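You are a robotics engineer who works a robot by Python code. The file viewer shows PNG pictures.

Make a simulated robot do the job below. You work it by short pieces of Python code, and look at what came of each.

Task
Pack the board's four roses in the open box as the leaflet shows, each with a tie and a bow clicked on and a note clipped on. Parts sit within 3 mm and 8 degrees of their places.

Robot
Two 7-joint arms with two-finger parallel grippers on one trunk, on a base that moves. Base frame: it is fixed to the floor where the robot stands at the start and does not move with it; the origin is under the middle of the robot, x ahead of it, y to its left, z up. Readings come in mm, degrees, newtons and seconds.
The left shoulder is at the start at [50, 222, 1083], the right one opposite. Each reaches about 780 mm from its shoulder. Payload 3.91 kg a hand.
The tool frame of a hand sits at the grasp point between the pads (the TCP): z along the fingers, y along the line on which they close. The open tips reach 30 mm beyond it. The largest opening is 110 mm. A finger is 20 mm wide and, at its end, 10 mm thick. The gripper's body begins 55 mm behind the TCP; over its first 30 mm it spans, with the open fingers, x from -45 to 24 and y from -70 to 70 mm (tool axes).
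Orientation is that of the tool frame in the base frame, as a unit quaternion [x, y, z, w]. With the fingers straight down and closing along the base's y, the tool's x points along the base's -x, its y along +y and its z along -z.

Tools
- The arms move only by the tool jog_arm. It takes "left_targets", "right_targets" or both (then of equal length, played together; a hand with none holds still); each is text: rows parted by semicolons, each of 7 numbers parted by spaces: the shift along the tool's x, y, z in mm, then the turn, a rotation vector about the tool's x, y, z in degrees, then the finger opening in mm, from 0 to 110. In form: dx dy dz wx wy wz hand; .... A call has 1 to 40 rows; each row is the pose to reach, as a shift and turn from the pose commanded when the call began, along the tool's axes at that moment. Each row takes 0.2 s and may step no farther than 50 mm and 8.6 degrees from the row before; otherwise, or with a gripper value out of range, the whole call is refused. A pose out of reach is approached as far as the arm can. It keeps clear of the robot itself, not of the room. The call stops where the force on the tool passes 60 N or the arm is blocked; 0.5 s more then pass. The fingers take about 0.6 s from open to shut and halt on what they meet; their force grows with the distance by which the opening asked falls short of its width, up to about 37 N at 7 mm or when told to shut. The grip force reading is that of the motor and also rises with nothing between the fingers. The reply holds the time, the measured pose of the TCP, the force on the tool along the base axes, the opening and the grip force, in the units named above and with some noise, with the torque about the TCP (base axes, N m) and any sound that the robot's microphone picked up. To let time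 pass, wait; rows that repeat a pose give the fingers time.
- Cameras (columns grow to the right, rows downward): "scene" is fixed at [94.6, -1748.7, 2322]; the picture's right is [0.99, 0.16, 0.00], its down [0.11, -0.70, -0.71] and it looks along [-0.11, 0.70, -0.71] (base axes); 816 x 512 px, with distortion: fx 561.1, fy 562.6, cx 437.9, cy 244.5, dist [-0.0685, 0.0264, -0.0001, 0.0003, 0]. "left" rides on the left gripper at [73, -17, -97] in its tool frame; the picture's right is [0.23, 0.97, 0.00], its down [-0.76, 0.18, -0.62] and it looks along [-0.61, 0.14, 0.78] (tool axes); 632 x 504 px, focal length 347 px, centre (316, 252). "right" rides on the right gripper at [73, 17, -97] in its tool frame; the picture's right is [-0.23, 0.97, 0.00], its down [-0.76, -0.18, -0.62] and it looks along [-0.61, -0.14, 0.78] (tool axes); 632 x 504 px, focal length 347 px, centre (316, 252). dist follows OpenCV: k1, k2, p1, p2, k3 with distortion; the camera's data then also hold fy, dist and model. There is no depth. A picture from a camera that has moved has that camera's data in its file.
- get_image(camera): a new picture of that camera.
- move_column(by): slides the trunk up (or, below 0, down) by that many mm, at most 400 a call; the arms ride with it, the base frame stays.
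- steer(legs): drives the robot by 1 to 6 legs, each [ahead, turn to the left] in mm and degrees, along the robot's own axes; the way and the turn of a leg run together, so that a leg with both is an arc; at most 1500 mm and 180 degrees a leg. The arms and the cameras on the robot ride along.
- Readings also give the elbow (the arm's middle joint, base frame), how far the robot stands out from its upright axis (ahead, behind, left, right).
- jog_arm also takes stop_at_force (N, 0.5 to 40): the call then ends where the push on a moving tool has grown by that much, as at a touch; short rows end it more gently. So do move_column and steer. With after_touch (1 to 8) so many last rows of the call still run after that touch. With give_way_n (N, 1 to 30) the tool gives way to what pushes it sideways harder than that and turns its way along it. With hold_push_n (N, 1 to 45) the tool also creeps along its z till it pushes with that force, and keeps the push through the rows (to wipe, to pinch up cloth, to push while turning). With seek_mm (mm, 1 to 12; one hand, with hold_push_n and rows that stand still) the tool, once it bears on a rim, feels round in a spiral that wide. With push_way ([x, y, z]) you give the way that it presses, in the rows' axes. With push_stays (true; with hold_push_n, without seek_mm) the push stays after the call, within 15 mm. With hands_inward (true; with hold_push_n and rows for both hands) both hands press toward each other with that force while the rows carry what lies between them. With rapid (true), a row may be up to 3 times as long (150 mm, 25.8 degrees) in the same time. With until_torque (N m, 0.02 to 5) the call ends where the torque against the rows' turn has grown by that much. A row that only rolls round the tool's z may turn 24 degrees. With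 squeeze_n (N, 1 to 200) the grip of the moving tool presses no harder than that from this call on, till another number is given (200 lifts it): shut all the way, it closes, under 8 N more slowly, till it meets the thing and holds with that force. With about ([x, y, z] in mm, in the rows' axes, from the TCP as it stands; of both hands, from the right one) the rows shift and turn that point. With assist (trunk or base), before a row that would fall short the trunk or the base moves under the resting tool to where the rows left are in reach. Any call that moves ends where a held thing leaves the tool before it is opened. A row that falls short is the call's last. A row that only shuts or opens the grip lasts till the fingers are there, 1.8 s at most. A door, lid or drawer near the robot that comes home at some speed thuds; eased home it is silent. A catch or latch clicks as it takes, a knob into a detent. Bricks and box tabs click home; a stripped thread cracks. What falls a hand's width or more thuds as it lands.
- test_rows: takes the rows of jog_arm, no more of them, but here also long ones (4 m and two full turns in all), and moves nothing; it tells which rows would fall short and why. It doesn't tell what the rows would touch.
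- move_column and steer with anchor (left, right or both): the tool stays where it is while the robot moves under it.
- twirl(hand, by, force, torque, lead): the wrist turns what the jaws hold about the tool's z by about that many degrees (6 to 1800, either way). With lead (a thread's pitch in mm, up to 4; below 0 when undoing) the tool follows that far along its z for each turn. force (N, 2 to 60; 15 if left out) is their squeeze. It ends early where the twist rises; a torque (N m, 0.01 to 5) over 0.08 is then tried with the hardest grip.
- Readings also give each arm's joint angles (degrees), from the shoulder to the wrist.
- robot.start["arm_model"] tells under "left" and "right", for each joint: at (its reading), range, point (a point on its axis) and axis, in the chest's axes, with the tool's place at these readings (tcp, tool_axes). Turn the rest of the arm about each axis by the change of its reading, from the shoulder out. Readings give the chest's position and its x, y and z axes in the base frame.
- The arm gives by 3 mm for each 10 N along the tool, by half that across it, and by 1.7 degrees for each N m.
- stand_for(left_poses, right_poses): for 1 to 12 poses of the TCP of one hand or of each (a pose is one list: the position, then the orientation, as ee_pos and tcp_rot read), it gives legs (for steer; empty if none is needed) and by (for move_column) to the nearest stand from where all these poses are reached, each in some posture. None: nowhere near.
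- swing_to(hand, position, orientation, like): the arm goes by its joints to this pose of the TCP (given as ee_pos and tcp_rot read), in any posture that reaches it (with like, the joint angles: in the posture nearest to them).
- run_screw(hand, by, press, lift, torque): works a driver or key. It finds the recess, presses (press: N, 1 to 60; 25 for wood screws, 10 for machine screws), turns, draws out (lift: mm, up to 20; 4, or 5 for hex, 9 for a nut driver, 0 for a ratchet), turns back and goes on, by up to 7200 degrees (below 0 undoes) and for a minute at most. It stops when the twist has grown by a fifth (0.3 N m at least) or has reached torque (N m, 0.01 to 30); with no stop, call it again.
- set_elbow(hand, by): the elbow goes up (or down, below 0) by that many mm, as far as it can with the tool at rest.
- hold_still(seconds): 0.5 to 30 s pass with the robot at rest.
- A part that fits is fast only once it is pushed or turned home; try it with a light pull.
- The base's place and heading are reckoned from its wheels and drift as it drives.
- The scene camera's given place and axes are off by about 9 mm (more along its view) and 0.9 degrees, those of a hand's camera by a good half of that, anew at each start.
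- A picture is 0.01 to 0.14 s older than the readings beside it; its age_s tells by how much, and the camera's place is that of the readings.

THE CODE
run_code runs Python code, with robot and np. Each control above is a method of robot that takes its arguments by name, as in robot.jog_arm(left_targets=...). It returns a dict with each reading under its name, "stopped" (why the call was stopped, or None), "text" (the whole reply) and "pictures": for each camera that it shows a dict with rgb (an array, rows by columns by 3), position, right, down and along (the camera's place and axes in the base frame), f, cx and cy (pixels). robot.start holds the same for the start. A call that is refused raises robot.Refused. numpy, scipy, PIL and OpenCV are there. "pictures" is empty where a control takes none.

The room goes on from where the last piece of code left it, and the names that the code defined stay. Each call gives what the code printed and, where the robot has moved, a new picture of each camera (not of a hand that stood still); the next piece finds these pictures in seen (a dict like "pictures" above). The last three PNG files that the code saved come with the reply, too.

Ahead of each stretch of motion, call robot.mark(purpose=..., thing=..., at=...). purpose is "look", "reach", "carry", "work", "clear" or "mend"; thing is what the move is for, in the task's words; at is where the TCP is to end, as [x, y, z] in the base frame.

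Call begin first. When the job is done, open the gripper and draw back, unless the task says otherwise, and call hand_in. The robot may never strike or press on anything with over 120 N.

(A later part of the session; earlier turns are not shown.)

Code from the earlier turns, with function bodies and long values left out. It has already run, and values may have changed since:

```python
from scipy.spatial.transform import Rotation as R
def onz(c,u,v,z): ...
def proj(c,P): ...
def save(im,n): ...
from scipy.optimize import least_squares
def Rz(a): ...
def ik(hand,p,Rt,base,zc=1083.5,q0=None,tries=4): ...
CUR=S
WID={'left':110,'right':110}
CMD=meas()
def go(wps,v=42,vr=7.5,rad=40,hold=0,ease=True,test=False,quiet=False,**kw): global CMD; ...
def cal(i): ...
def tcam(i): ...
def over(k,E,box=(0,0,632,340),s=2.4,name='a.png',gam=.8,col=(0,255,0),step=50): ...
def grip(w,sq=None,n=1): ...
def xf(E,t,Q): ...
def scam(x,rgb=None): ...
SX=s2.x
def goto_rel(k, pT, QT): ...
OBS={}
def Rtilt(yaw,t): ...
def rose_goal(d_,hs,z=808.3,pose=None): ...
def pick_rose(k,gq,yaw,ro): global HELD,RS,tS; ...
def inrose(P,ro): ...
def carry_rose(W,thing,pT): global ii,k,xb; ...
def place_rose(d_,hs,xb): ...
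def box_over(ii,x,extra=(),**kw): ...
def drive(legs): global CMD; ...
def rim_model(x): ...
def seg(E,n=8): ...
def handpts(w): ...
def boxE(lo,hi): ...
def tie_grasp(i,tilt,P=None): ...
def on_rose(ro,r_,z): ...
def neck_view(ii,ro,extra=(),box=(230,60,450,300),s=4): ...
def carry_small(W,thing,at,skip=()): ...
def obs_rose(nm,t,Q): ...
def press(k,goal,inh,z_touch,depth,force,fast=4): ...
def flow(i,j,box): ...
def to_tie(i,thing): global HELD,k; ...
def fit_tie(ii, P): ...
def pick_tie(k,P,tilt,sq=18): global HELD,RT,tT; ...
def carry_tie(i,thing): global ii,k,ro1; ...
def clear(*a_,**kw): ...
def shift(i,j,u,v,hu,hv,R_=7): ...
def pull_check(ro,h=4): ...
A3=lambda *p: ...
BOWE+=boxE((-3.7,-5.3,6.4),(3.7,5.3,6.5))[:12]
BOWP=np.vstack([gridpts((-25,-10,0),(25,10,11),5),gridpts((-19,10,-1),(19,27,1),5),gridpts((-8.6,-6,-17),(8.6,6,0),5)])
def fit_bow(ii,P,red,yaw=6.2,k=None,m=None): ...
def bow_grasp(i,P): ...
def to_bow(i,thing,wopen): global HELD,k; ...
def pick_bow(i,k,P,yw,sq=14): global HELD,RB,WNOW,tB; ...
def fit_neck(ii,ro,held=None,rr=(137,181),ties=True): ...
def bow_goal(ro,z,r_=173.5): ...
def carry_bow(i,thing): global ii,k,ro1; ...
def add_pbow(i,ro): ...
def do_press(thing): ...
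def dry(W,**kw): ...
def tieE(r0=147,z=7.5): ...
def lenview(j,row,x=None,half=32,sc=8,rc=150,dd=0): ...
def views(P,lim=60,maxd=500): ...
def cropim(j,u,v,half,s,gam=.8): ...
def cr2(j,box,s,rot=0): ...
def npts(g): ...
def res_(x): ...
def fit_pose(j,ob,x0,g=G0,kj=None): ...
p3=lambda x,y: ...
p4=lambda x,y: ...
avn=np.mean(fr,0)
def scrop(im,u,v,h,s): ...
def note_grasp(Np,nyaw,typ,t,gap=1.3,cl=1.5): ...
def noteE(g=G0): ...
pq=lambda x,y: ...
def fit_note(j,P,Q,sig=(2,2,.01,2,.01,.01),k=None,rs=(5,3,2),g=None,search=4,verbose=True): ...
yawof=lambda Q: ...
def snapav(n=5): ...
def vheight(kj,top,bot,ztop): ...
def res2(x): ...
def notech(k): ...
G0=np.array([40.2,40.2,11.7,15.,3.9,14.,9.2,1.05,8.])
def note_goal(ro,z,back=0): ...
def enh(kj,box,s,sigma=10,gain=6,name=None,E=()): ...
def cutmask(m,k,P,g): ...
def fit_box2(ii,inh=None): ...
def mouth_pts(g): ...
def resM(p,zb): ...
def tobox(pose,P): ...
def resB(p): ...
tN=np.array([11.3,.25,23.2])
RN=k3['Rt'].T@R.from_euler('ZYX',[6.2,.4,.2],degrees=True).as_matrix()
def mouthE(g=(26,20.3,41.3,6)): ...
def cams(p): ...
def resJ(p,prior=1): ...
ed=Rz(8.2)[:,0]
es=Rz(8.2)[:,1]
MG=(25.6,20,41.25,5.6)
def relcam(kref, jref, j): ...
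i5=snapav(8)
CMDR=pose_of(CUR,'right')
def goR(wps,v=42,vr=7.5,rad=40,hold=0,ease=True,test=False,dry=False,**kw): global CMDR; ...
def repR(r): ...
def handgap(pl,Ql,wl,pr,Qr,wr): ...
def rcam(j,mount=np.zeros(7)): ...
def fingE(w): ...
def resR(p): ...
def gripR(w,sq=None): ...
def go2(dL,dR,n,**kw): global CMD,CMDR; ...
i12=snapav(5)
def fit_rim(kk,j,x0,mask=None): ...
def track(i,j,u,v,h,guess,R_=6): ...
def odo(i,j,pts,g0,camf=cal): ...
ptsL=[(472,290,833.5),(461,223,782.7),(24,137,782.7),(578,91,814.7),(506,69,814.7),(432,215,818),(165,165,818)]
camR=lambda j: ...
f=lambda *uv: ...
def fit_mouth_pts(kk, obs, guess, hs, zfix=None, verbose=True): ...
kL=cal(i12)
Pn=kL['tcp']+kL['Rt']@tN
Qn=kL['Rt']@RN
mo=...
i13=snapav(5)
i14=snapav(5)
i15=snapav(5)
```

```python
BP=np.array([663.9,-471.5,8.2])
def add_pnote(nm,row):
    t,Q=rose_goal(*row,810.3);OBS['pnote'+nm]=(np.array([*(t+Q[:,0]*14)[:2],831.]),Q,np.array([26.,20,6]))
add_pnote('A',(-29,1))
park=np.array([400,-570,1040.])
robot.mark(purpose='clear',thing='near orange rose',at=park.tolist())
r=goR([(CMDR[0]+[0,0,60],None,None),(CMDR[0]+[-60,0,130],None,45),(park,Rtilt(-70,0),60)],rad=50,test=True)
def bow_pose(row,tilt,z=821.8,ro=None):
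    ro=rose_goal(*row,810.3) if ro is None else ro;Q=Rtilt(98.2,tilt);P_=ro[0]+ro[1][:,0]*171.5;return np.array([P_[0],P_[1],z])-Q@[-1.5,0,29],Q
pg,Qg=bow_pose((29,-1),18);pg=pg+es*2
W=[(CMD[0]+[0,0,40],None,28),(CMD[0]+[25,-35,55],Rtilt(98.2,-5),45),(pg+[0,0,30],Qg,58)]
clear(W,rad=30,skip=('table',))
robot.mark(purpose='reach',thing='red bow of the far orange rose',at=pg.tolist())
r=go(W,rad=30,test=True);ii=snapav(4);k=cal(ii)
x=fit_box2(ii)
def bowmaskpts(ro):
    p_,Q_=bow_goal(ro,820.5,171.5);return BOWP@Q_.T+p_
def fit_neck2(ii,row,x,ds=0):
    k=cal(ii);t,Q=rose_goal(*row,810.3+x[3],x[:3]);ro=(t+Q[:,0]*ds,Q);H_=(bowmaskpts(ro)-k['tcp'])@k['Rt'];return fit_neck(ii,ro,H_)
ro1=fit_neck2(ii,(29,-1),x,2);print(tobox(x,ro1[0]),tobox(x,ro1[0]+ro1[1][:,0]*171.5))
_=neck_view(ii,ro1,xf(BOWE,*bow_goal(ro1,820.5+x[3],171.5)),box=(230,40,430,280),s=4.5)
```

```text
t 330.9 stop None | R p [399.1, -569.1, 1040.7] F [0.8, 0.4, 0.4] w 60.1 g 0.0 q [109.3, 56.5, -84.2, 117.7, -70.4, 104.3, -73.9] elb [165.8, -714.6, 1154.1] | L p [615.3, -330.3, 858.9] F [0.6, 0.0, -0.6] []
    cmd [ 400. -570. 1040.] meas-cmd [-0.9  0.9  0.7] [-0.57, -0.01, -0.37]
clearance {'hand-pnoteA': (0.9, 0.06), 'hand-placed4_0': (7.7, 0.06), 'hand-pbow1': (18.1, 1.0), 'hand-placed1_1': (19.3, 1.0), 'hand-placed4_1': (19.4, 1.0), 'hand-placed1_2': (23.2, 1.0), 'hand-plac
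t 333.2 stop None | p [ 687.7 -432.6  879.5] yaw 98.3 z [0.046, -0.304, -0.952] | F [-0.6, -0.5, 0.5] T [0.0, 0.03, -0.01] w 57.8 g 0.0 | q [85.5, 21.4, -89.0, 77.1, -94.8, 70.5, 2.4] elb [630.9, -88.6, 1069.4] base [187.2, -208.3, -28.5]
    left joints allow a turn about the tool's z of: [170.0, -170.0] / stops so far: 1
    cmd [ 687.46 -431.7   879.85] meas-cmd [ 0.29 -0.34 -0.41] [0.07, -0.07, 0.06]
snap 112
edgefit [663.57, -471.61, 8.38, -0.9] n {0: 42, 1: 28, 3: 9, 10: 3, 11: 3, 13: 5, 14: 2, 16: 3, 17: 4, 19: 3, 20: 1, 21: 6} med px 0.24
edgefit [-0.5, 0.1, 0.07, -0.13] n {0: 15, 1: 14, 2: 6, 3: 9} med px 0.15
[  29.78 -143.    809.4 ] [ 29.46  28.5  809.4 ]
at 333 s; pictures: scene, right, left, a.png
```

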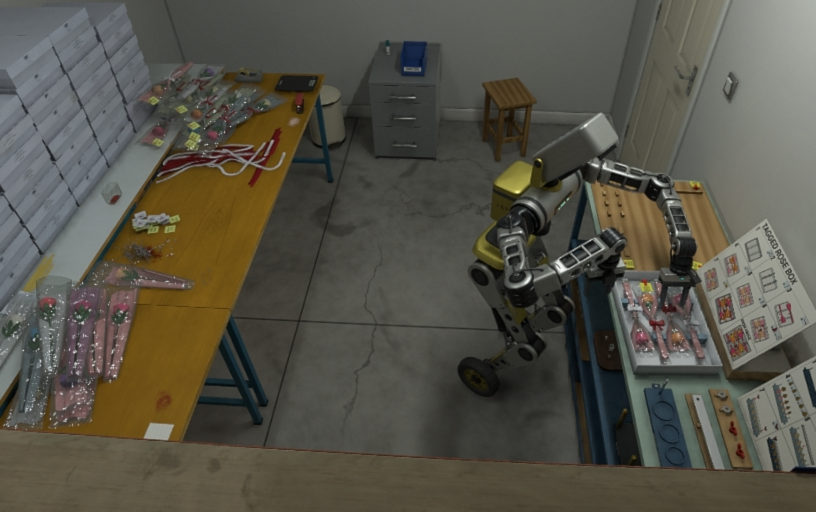

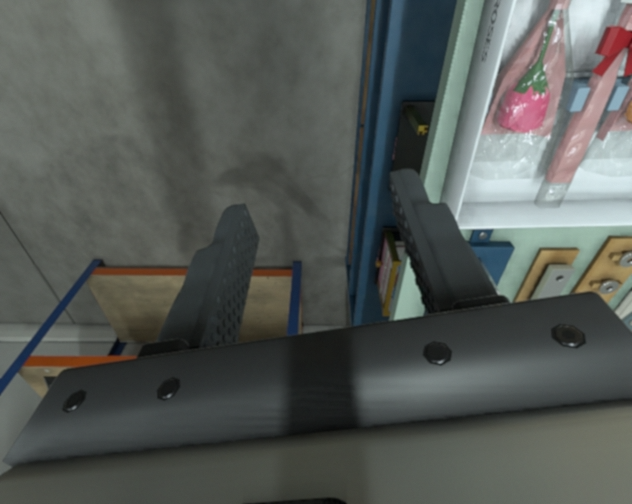

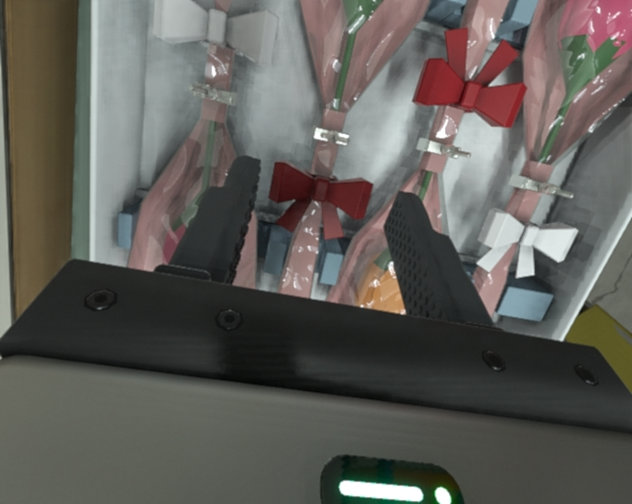

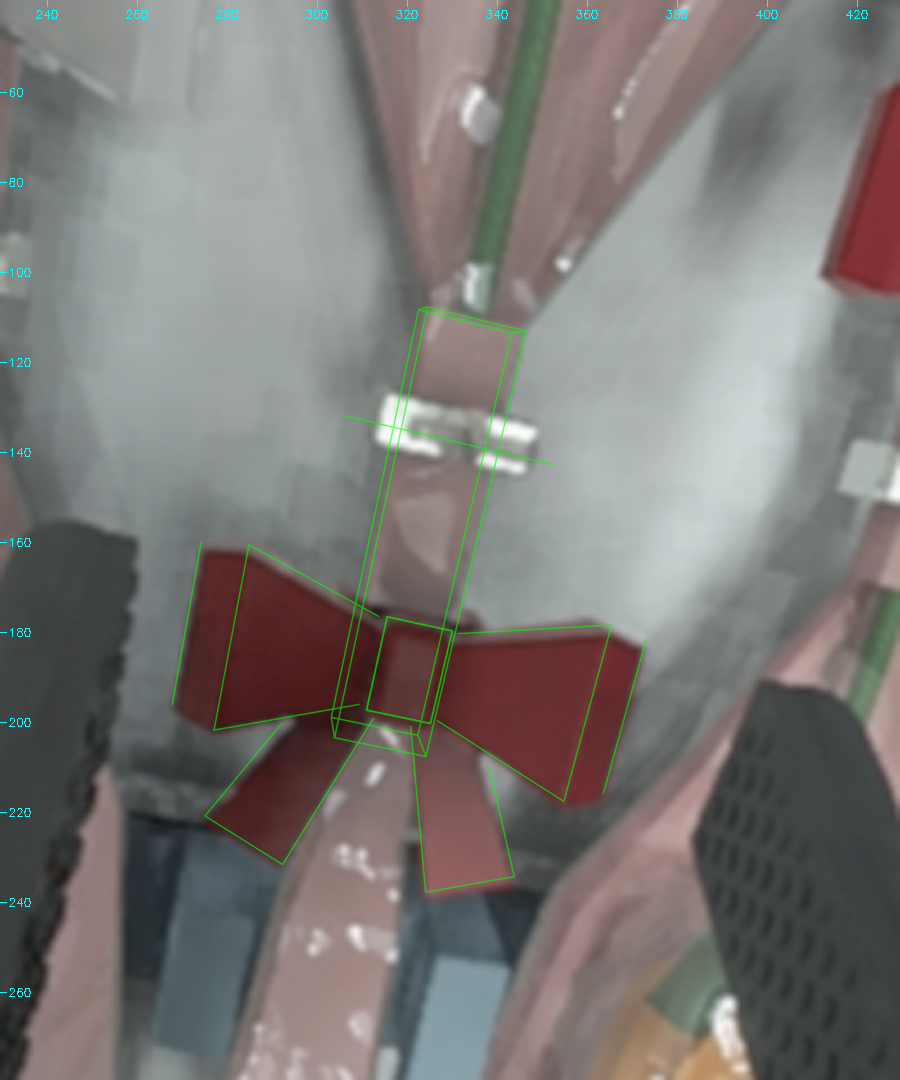

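```python
ims=[lenview(ii,row,x,rc=138) for row in((87,1),(-29,1),(-87,-1))] if False else None
def lenview(j,row,x,half=32,sc=8,rc=138):
    kj=cal(j);t,Q=rose_goal(*row,810.3+x[3],x[:3]);u,v=proj(kj,t+Q@[rc,0,5])[0].round().astype(int)
    E=[(np.array([134+a,-8 if a==0 else -3,5.7]),np.array([134+a,8 if a==0 else 3,5.7])) for a in(-3,0,3)]+[(np.array([110,0,0]),np.array([133,0,0]))]
    return over(kj,xf(E,t,Q),box=(u-half,v-half,u+half,v+half),s=sc,step=10,name=None)
save(np.hstack([lenview(ii,row,x) for row in((87,1),(-29,1),(-87,-1))]),'b.png')
def nudge(k,ro,x,tilt,d):
    pg,Qg=bow_pose(None,tilt,821.6+x[3],ro);p,Q=goto_rel(k,pg,Qg)
    r=go([(p+[0,0,14],Q,57),(p,Q,56)],v=12,rad=4,quiet=True)
    r=grip(0,12);assert 46<r['left_width']<52
    robot.mark(purpose='carry',thing='rose onto its place',at=(CMD[0]+d).tolist())
    r=go([(CMD[0]+d,None,None)],v=1.2,ease=False);return snapav(4)
j=nudge(k,ro1,x,18,-es*3.1-ed*.3);x=fit_box2(j);ro2=fit_neck2(j,(29,-1),x,-1);print(tobox(x,ro2[0]),tobox(x,ro2[0]+ro2[1][:,0]*171.5))
save(np.hstack([lenview(j,(29,-1),x),lenview(j,(-29,1),x),lenview(j,(87,1),x)]),'a.png')
```

```text
cmd [ 687.2  -431.33  849.16] meas-cmd [ 0.2  -0.12 -0.65] [0.12, -0.15, 0.09]
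t 335.6 stop None | p [ 687.2 -432.3  848.9] yaw 98.3 z [0.046, -0.304, -0.952] | F [-0.2, 0.0, -0.9] T [-0.03, 0.02, -0.01] w 49.5 g 10.6 | q [82.5, 20.9, -90.4, 76.2, -96.9, 67.5, 2.2] elb [629.8, -94.5, 1057.4] base [187.2, -208.3, -28.5]
    left joints allow a turn about the tool's z of: [170.0, -170.0] / stops so far: 1
t 336.6 stop None | p [ 688.2 -434.5  848.8] yaw 98.3 z [0.046, -0.304, -0.952] | F [0.0, 1.1, -0.3] T [-0.01, -0.02, 0.02] w 49.4 g 10.5 | q [82.5, 20.4, -90.3, 75.4, -96.8, 67.6, 2.0] elb [626.2, -96.5, 1055.4] base [187.2, -208.3, -28.5]
    left joints allow a turn about the tool's z of: [170.0, -170.0] / stops so far: 1
    cmd [ 687.34 -434.44  849.16] meas-cmd [ 0.21  0.51 -0.91] [0.1, -0.15, 0.07]
snap 113
edgefit [663.04, -471.43, 8.4, 0.73] n {0: 38, 3: 11, 4: 2, 5: 2, 11: 3, 13: 2, 16: 2, 19: 3, 20: 2, 21: 3, 34: 2} med px 0.12
edgefit [-1.05, 0.46, -0.05, -0.28] n {0: 15, 1: 15, 2: 6, 3: 10} med px 0.14
[  31.25 -146.    811.03] [ 29.88  25.5  811.03]
at 337 s; pictures: scene, left, b.png, a.png
```

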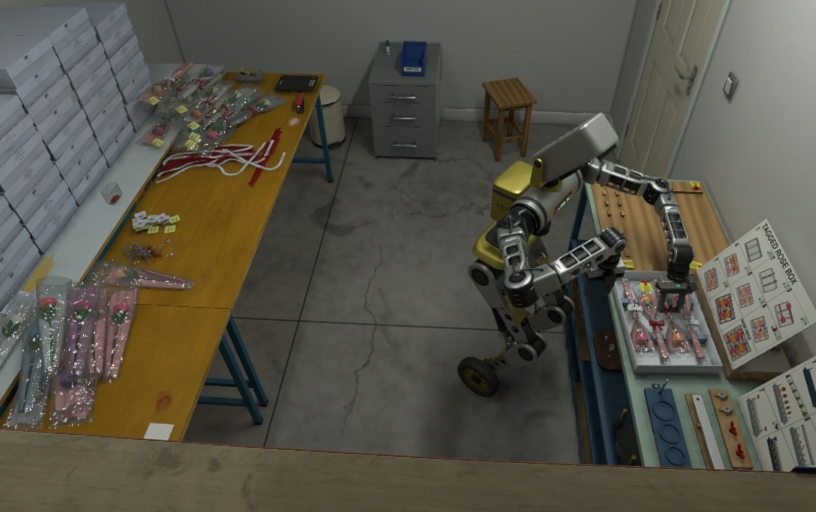

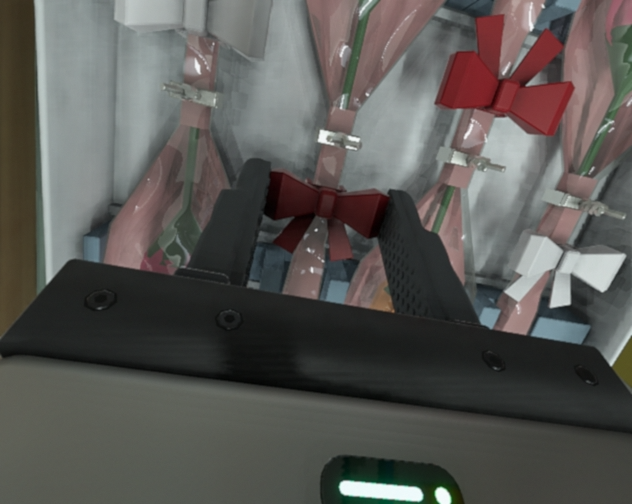

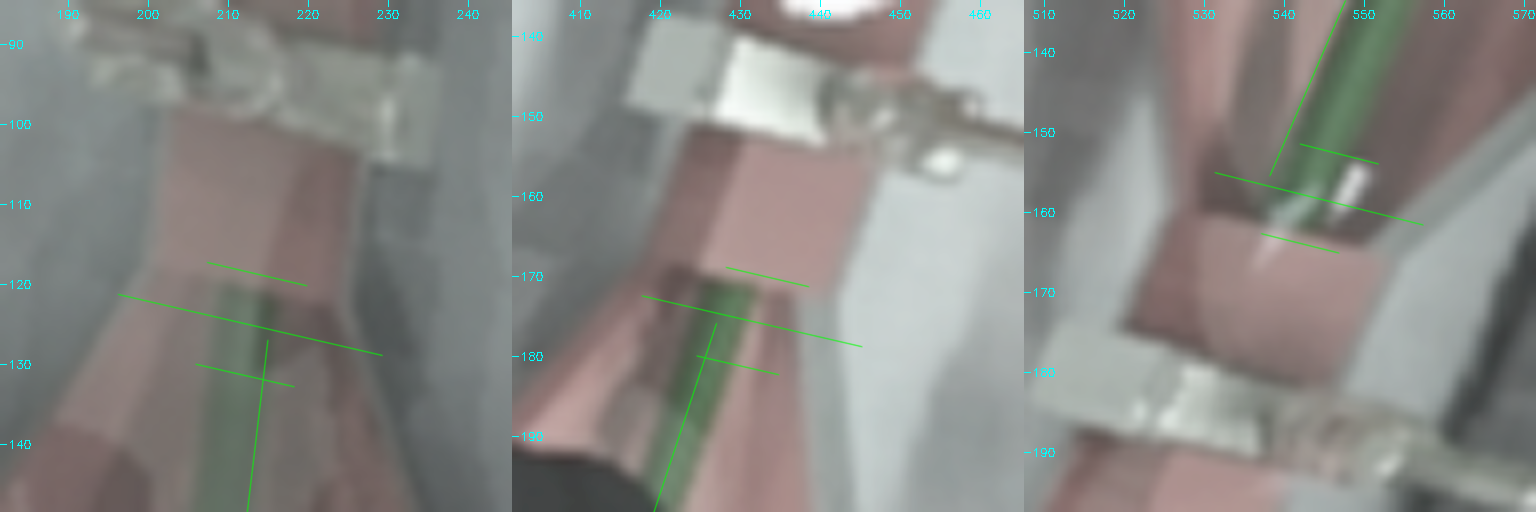

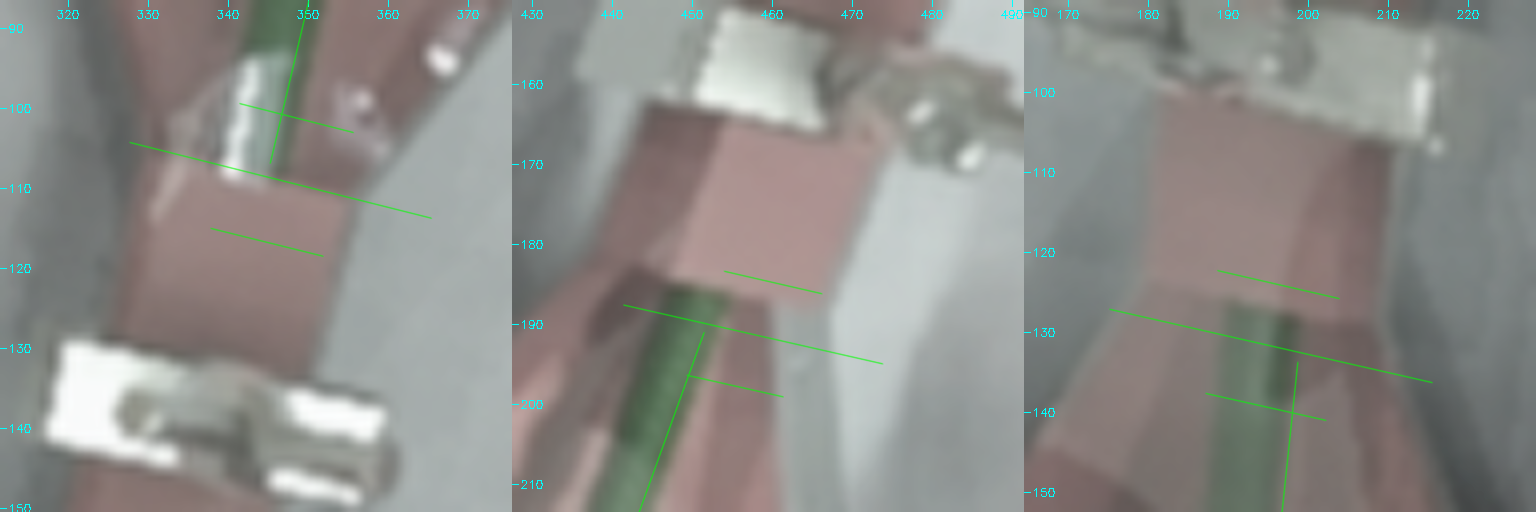

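```python
robot.mark(purpose='clear',thing='far orange rose',at=(CMD[0]+[0,0,30]).tolist())
r=grip(56)
pg,Qg=bow_pose((-87,-1),12);pg=pg+es*2-ed*1.4
W=[(CMD[0]+[0,0,38],None,57),(pg+[0,0,40],Qg,58),(pg+[0,0,28],Qg,58)]
clear(W,rad=15,skip=('table',))
robot.mark(purpose='reach',thing='white bow of the near pink rose',at=pg.tolist())
r=go(W,rad=15,test=True);ii=snapav(4);k=cal(ii);x=fit_box2(ii)
ro1=fit_neck2(ii,(-87,-1),x,2);print(tobox(x,ro1[0]),tobox(x,ro1[0]+ro1[1][:,0]*171.5))
_=neck_view(ii,ro1,xf(BOWE,*bow_goal(ro1,820.5+x[3],172)),box=(230,40,430,280),s=4.5)
save(np.hstack([lenview(ii,row,x) for row in((29,-1),(-29,1),(-87,-1))]),'b.png')
```

```text
t 336.9 stop None | p [ 688.2 -434.5  848.8] yaw 98.3 z [0.046, -0.304, -0.952] | F [0.4, -0.4, -0.1] T [0.0, 0.0, 0.01] w 56.3 g 0.0 | q [82.5, 20.4, -90.3, 75.4, -96.8, 67.6, 2.0] elb [626.0, -93.5, 1054.9] base [187.2, -208.3, -28.5]
    left joints allow a turn about the tool's z of: [170.0, -170.0] / stops so far: 1
clearance {'hand-pbow1': (2.3, 0.07), 'hand-placed1_2': (3.9, 0.07), 'hand-placed4_2': (3.9, 0.07), 'hand-placed1_1': (7.2, 0.07), 'hand-placed4_1': (7.6, 0.07), 'hand-placed4_3': (11.6, 0.07), 'hand-
t 338.9 stop None | p [ 572.5 -451.8  877.6] yaw 98.1 z [0.026, -0.207, -0.978] | F [-0.1, 0.1, 0.8] T [-0.02, 0.07, 0.02] w 60.1 g 0.1 | q [86.9, 13.7, -92.2, 89.9, -97.7, 75.8, 23.4] elb [621.2, -129.1, 1079.2] base [187.2, -208.3, -28.5]
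    left joints allow a turn about the tool's z of: [190.0, -150.0] / stops so far: 1
    cmd [ 571.69 -451.38  878.48] meas-cmd [ 0.43  0.57 -0.95] [-0.12, 0.19, -0.1]
snap 114
edgefit [663.54, -471.09, 8.42, -0.45] n {1: 39, 2: 7, 3: 11, 4: 6, 5: 5, 6: 2, 7: 3, 8: 2, 9: 5, 10: 1, 11: 3, 12: 3, 14: 2, 15: 3, 16: 6} med px 0.23
edgefit [1.48, -0.18, -0.04, -0.18] n {0: 13, 1: 12, 2: 4, 3: 9} med px 0.13
[ -88.96 -143.    809.85] [-88.41  28.5  809.85]
at 339 s; pictures: scene, left, a.png, b.png
```

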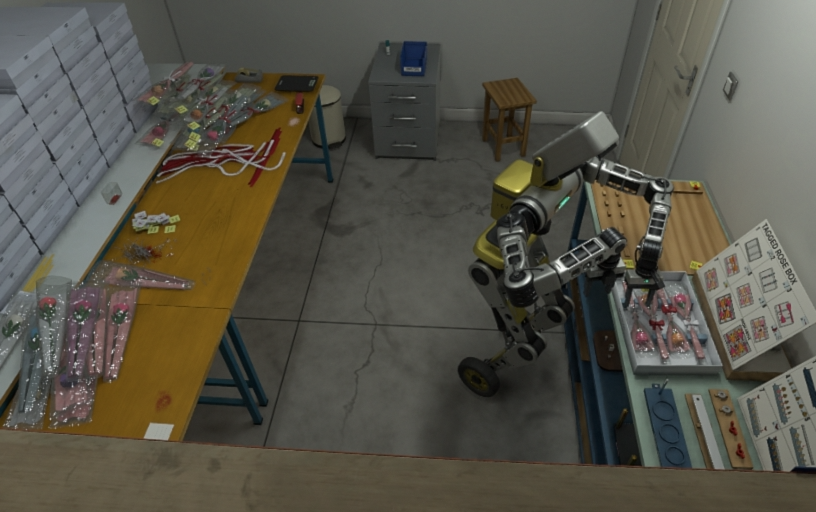

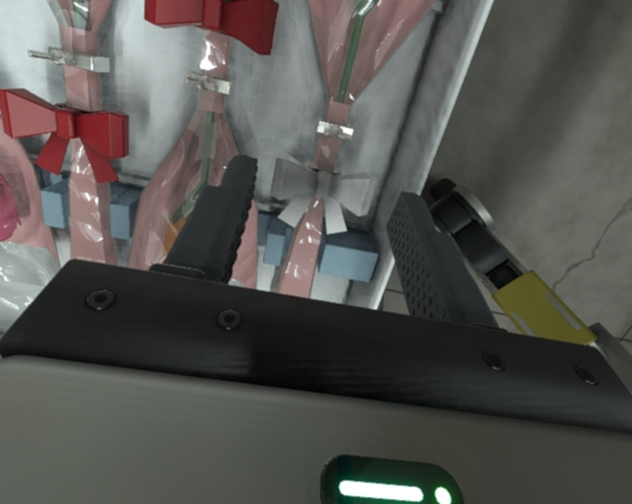

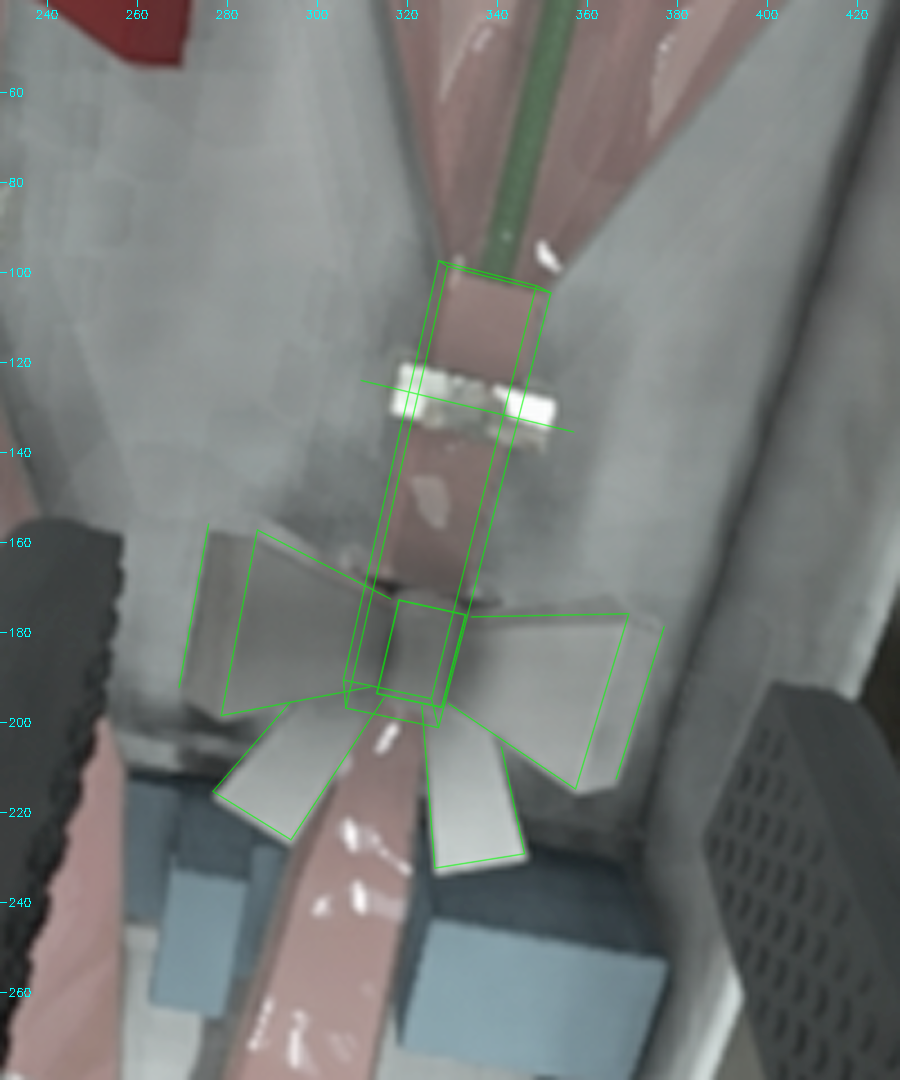

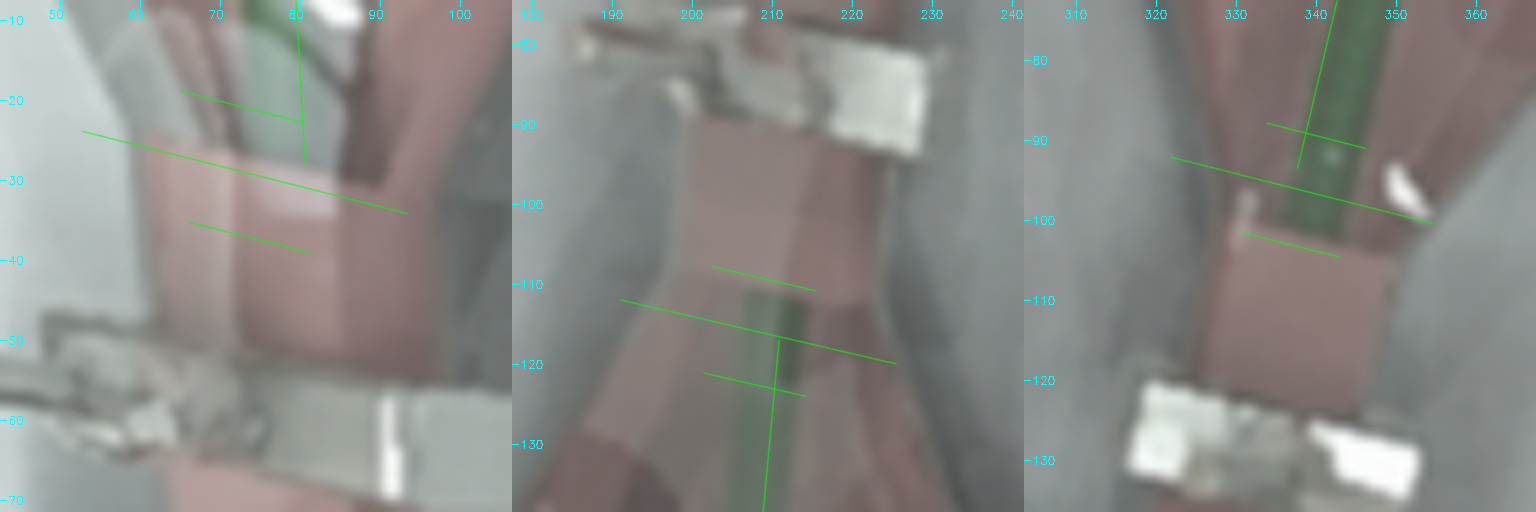

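```python
j=nudge(k,ro1,x,12,-es*3.4+ed*1.5);x=fit_box2(j);ro2=fit_neck2(j,(-87,-1),x,-1);print(tobox(x,ro2[0]),tobox(x,ro2[0]+ro2[1][:,0]*171.5))
save(np.hstack([lenview(j,(-87,-1),x),lenview(j,(-29,1),x)]),'a.png')
```

```text
cmd [ 570.82 -451.89  850.78] meas-cmd [-0.68  0.06 -0.67] [-0.06, 0.05, -0.14]
t 341.2 stop None | p [ 570.4 -453.   849.9] yaw 98.0 z [0.033, -0.205, -0.978] | F [0.7, -1.2, 0.4] T [-0.01, -0.01, -0.01] w 49.2 g 11.3 | q [84.3, 13.1, -94.3, 89.0, -100.5, 73.5, 23.7] elb [615.7, -133.2, 1065.8] base [187.2, -208.3, -28.5]
    left joints allow a turn about the tool's z of: [190.0, -150.0] / stops so far: 1
t 342.3 stop None | p [ 572.  -455.5  850.2] yaw 98.0 z [0.033, -0.202, -0.979] | F [0.8, -1.2, -0.5] T [0.02, 0.0, 0.02] w 49.4 g 10.6 | q [84.2, 12.4, -94.1, 87.7, -100.2, 73.4, 23.0] elb [615.4, -134.6, 1063.8] base [187.2, -208.3, -28.5]
    left joints allow a turn about the tool's z of: [190.0, -150.0] / stops so far: 1
    cmd [ 572.79 -455.04  850.78] meas-cmd [-1.04  0.29 -0.91] [-0.06, 0.06, -0.17]
snap 115
edgefit [662.89, -469.81, 8.36, 0.16] n {1: 29, 3: 10, 4: 2, 5: 2, 7: 3, 9: 3, 11: 3, 12: 3, 14: 1, 15: 2, 16: 6} med px 0.21
edgefit [0.96, 0.03, -0.07, -0.13] n {0: 13, 1: 10, 2: 3, 3: 8} med px 0.08
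[ -87.89 -146.    810.46] [-87.97  25.5  810.46]
at 342 s; pictures: scene, left, a.png
```

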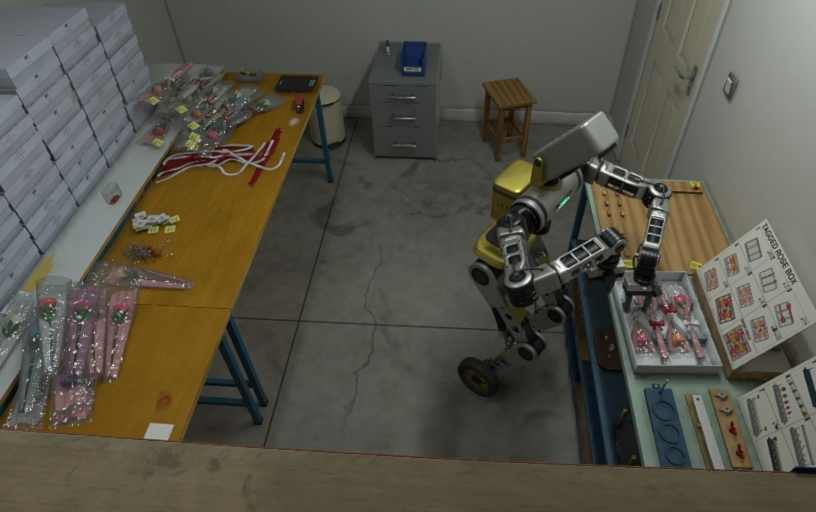

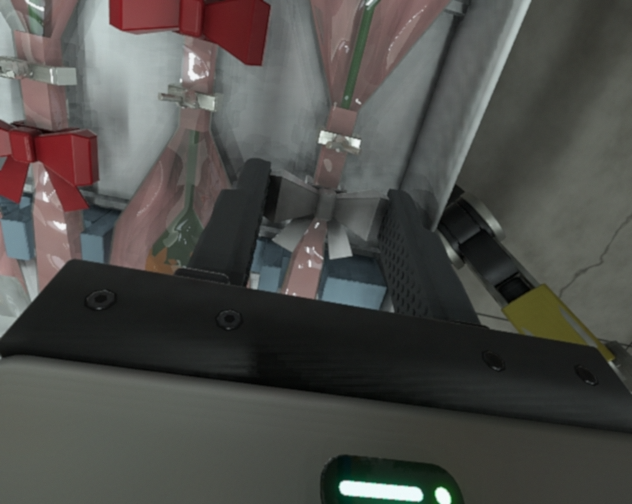

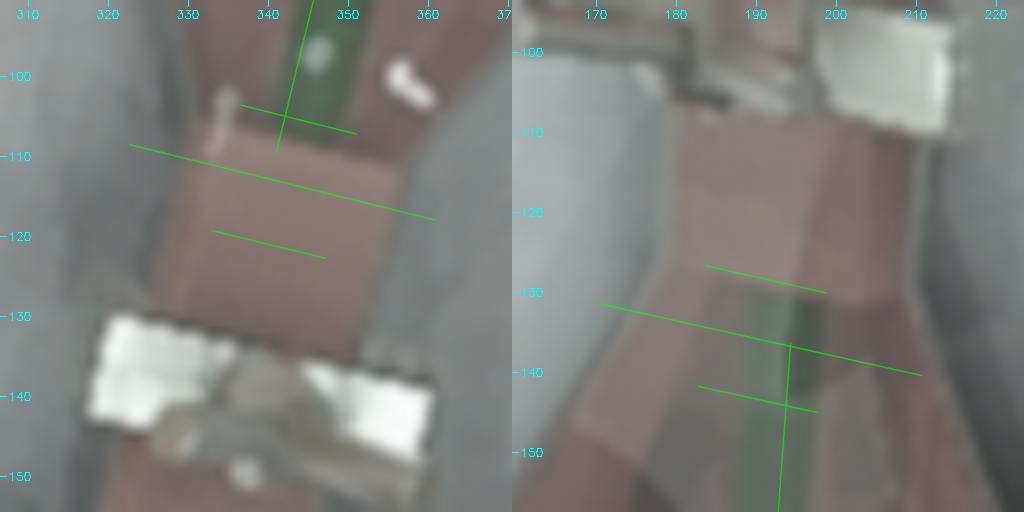

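```python
ks=scam(SX,avn.astype(np.uint8))
def und(u,v,z):
    s=least_squares(lambda p:proj(ks,[p[0],p[1],z])[0]-[u,v],[700,0]);return s.x
pD=lambda x,y:(680+x/24-.5,170+y/24-.5);pB=lambda x,y:(610+(x-768)/24-.5,248+y/24-.5)
cB=np.array([und(*pB(*q),795) for q in((1050,275),(1315,282),(1355,478),(1090,470))]);cD=np.array([und(*pD(*q),795) for q in((228,265),(455,278),(500,425),(270,415))])
print(cB,cB.mean(0),und(*pB(1030,365),799));print(cD,cD.mean(0),und(*pD(385,425),799))
print('bar',und(*pD(540,490),803),und(*pD(540,530),803),und(*pD(0,480),803),und(*pD(0,520),803))
for j in(4,91,94):
    try:print(j,fit_note(j,np.array([555,-212.,795]),Rz(6),sig=(3,3,.01,1,.01,.01),search=3 if j==4 else 0))
    except Exception as e:print(e)
for hd,zc in((-52,1091),(-52,1000),(-56,1000)):
  for t in(38,42,45):
    p_,Q_=note_grasp([905,295,795],96,1,t,gap=2);e,q=ik('left',p_,Q_,[187.2,-208.3,hd],zc=zc,q0=[66,100,-90,60,-80,60,0]);print(hd,zc,t,p_,round(e,1),q.round())
```

```text
[[ 553.12 -190.23]
 [ 594.68 -185.28]
 [ 597.23 -227.09]
 [ 556.25 -231.75]] [ 575.32 -208.59] [ 547.37 -214.45]
[[888.03 341.66]
 [929.55 344.78]
 [930.28 302.05]
 [888.56 297.98]] [909.11 321.62] [907.03 293.22]
bar [929.86 273.54] [927.83 261.91] [832.42 260.2 ] [830.72 248.63]
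edgefit [0.14, -0.04, 0.0, 0.04, 0.0, -0.0] n {0: 30, 1: 30, 2: 30, 3: 7, 4: 7} med px 0.18
4 (array([ 555.14, -212.04,  795.  ]), array([[ 0.99, -0.11,  0.  ],
       [ 0.11,  0.99,  0.  ],
       [-0.  , -0.  ,  1.  ]]))
edgefit [-0.22, 2.74, 0.0, 0.17, -0.0, 0.0] n {0: 11} med px 0.04
91 (array([ 554.78, -209.26,  795.  ]), array([[ 0.99, -0.11, -0.  ],
       [ 0.11,  0.99, -0.  ],
       [ 0.  ,  0.  ,  1.  ]]))
edgefit [-0.03, 0.17, -0.0, 4.43, -0.0, -0.0] n {0: 11, 1: 9} med px 0.34
94 (array([ 554.97, -211.83,  795.  ]), array([[ 0.98, -0.18, -0.  ],
       [ 0.18,  0.98,  0.  ],
       [ 0.  , -0.  ,  1.  ]]))
-52 1091 38 [907.17 274.34 818.8 ] 12.6 [ 28.  75.  -8.   8.  30. -69. -97.]
-52 1091 42 [907.31 273.05 817.99] 11.1 [ 29.  74. -11.   8.  26. -69. -94.]
-52 1091 45 [907.43 271.91 817.28] 10.3 [ 30.  73. -11.   8.  22. -69. -92.]
-52 1000 38 [907.17 274.34 818.8 ] 3.6 [  55.   81.  -19.    8.   16.  -78. -104.]
-52 1000 42 [907.31 273.05 817.99] 1.1 [  55.   79.  -19.    8.   13.  -77. -102.]
-52 1000 45 [907.43 271.91 817.28] 0.0 [  70.   83.  -92.   14. -115.   76.   86.]
-56 1000 38 [907.17 274.34 818.8 ] 4.6 [  22.   86.   -6.    8.   37.  -76. -104.]
-56 1000 42 [907.31 273.05 817.99] 1.8 [  28.   84.   -7.    8.   27.  -76. -102.]
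-56 1000 45 [907.43 271.91 817.28] 0.0 [ 60.  85. -98.   8. -98.  73.  83.]
at 342 s; pictures: none, as the robot has not moved
```

```python
fr=[robot.get_image(camera='scene')['pictures']['scene']['rgb'].astype(float) for _ in range(6)];avn=np.mean(fr,0);ks=scam(SX,avn.astype(np.uint8))
B0=np.array([187.2,-208.3,0]);E=[]
for r_ in(250,300):
    a_=np.radians(np.arange(0,361,10));P_=B0+np.c_[r_*np.cos(a_),r_*np.sin(a_),0*a_];E+=[(P_[i],P_[i+1]) for i in range(36)]
_=over(ks,E,box=(420,200,660,430),s=5,step=20,gam=.55)
kk=tcam(115)
for uv in((70,260),(598,348),(0,356)):print(uv,onz(kk,*uv,-55),onz(kk,*uv,-65))
k114=cal(114);_=over(k114,[],box=(400,100,632,380),s=3.5,step=20,gam=.6,name='b.png')
print(robot.start['text'] if 'text' in robot.start else '');print(CUR['stands out'])
```

```text
(70, 260) [ 21.44 -55.02 -55.  ] [ 31.76 -47.96 -65.  ]
(598, 348) [ 21.96  56.1  -55.  ] [ 32.16  40.02 -65.  ]
(0, 356) [-13.87 -76.63 -55.  ] [  3.79 -65.07 -65.  ]
clock: 0.0
left_ee_pos: [392.0, 95.7, 1001.2]
left_tcp_rot: [-0.001, 1.0, 0.0, 0.001]
left_wrist_force: [0.2, 0.1, 0.7]
left_wrist_torque: [0.04, -0.01, -0.01]
left_width: 109.8
left_grip_force: 0.1
left_joint angles: [100.1, 32.4, -81.1, 107.0, -77.4, 101.1, -103.5]
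left_elbow: [307.4, 363.7, 1132.8]
right_ee_pos: [314.6, -133.1, 1080.4]
right_tcp_rot: [0.0, 1.0, 0.0, 0.0]
right_wrist_force: [0.2, -0.1, -0.1]
right_wrist_torque: [0.01, -0.02, -0.01]
right_width: 110.0
right_grip_force: 0.1
right_joint angles: [100.9, 37.5, -62.0, 118.1, -64.0, 115.2, -91.3]
right_elbow: [289.2, -391.1, 1139.6]
trunk travel left (down, up): [-325.0, 157.0]
robot x, y, heading: [-0.7, -1.7, 0.1]
stands out: [437.0, 293.0, 426.0, 459.0]
chest position: [-0.1, 0.6, 1083.5]
chest axes: [[1.0, 0.0, 0.0], [0.0, 1.0, 0.0], [0.0, 0.0, 1.0]]
[524.0, 293.0, 323.0, 522.0]
at 342 s; pictures: a.png, b.png
```

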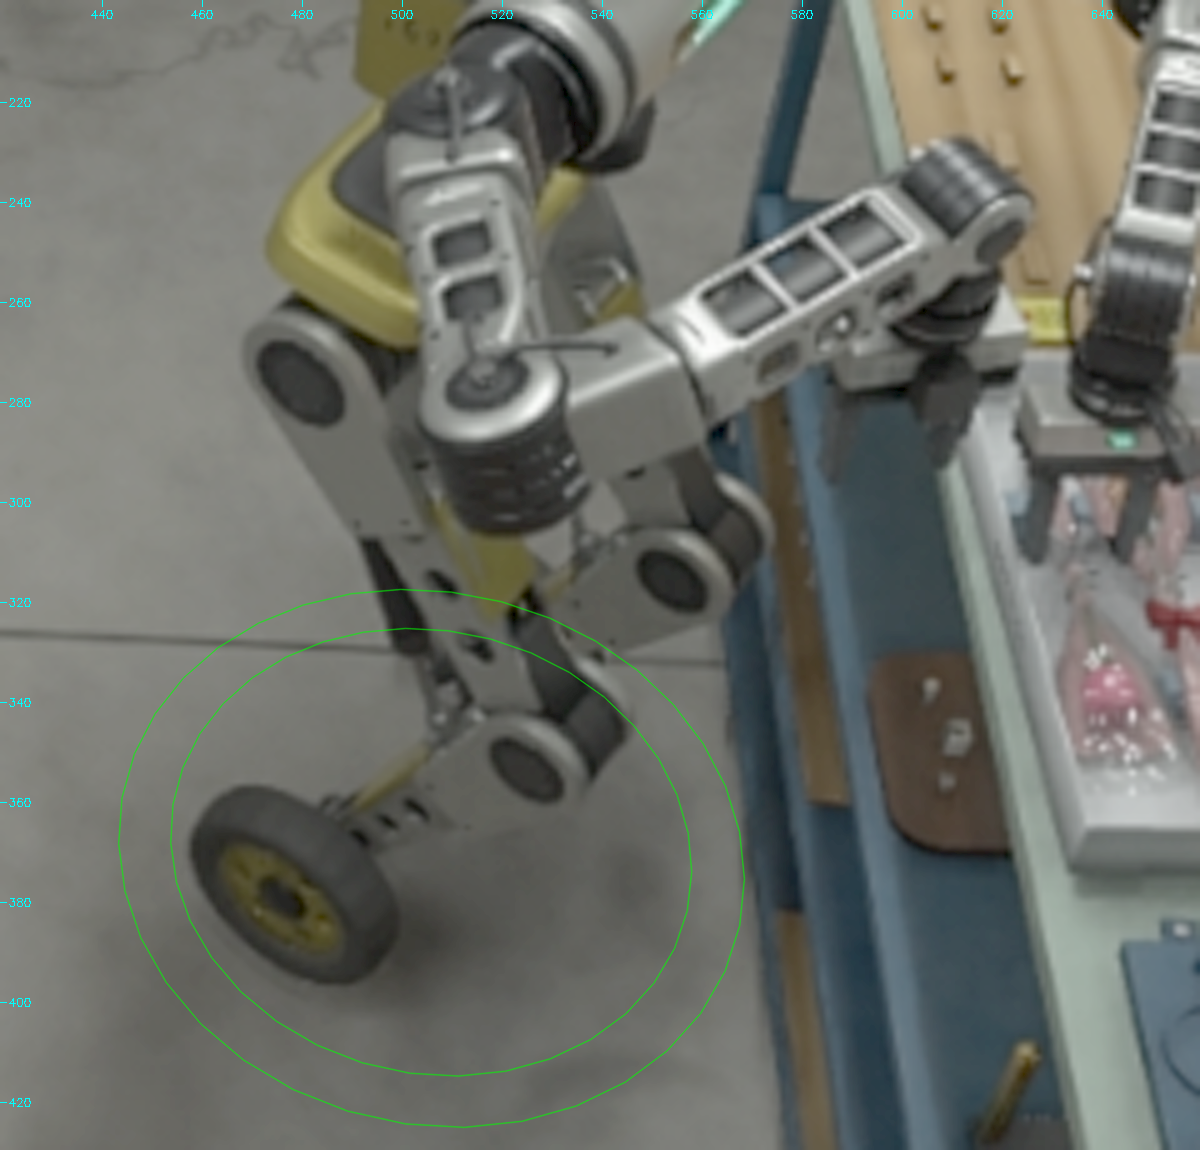

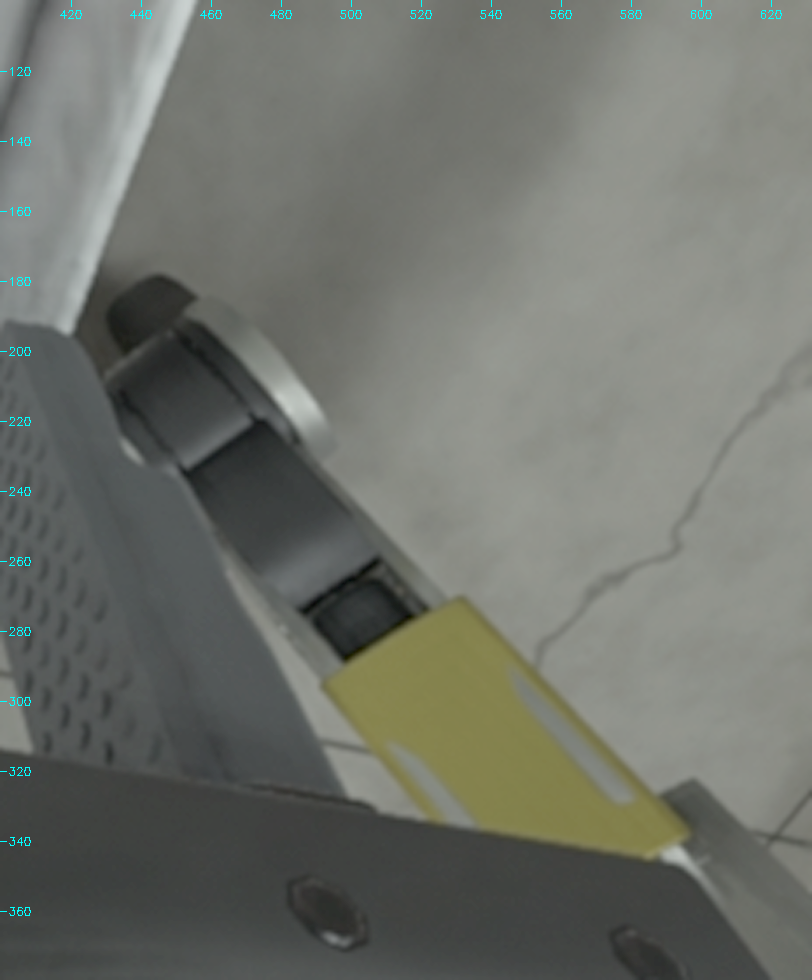

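```python
robot.mark(purpose='clear',thing='near pink rose',at=(CMD[0]+[0,0,40]).tolist())
NB=np.array([555,-211.5,795.3]);TB=12;pg,Qg=note_grasp(NB,6.1,-1,TB,gap=2);print(pg)
W=[(CMD[0]+[0,0,40],None,56),(CMD[0]+[0,50,60],Rtilt(85,12),56),(pg+[0,-30,75],Qg,54),(pg+[0,0,32],Qg,52)]
WID['left']=56;dry(W,rad=30);clear(W,rad=30,skip=('table',))
r=grip(56)
robot.mark(purpose='reach',thing='second note',at=pg.tolist())
r=go(W,rad=30,test=True);iB=snapav(5);k=cal(iB)
PB1,QB1=fit_note(iB,NB,Rz(6.1),sig=(3,3,2,2,.5,.5));print(PB1,R.from_matrix(QB1).as_euler('ZYX',degrees=True))
_=over(k,xf(noteE(G0),PB1,QB1),box=(220,110,430,320),s=4.5,step=20)
```

```text
[ 548.67 -212.18  820.72]
17 rows; last -238.23 -11.02 -51.93 -19.21 0.29 90.13 52.00
every row is in reach
clearance {'hand-pbow0': (3.0, 0.03), 'hand-box near': (6.1, 0.03), 'hand-placed4_2': (6.2, 0.03), 'hand-placed4_1': (8.7, 0.03), 'hand-placed4_3': (13.6, 0.03), 'hand-ptie2': (16.7, 0.03), 'hand-ptie
t 342.9 stop None | p [ 572.6 -456.7  850.6] yaw 98.0 z [0.031, -0.204, -0.979] | F [0.3, -0.7, -0.2] T [0.01, -0.01, -0.01] w 56.4 g 0.0 | q [84.2, 12.5, -94.1, 87.6, -100.2, 73.4, 22.9] elb [618.1, -132.6, 1063.8] base [187.2, -208.3, -28.5]
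    left joints allow a turn about the tool's z of: [190.0, -150.0] / stops so far: 1
t 346.7 stop None | p [ 549.4 -212.5  852.6] yaw 6.3 z [-0.21, -0.028, -0.977] | F [-0.6, -0.1, 0.3] T [-0.02, -0.01, -0.03] w 53.2 g 0.1 | q [80.7, 54.2, -91.8, 124.0, -88.0, 82.2, -76.6] elb [613.1, 81.6, 1062.9] base [187.2, -208.3, -28.5]
    left joints allow a turn about the tool's z of: [90.0, -250.0] / stops so far: 1
    cmd [ 548.67 -212.17  852.72] meas-cmd [ 0.44 -0.21 -0.77] [-0.17, 0.15, 0.2]
snap 116
edgefit [-0.83, -0.47, 0.34, -0.08, -0.37, -0.08] n {0: 30, 1: 30, 2: 30, 3: 7, 4: 7} med px 0.05
[ 554.17 -211.97  795.64] [ 6.02 -0.37 -0.08]
at 347 s; pictures: scene, left, a.png
```

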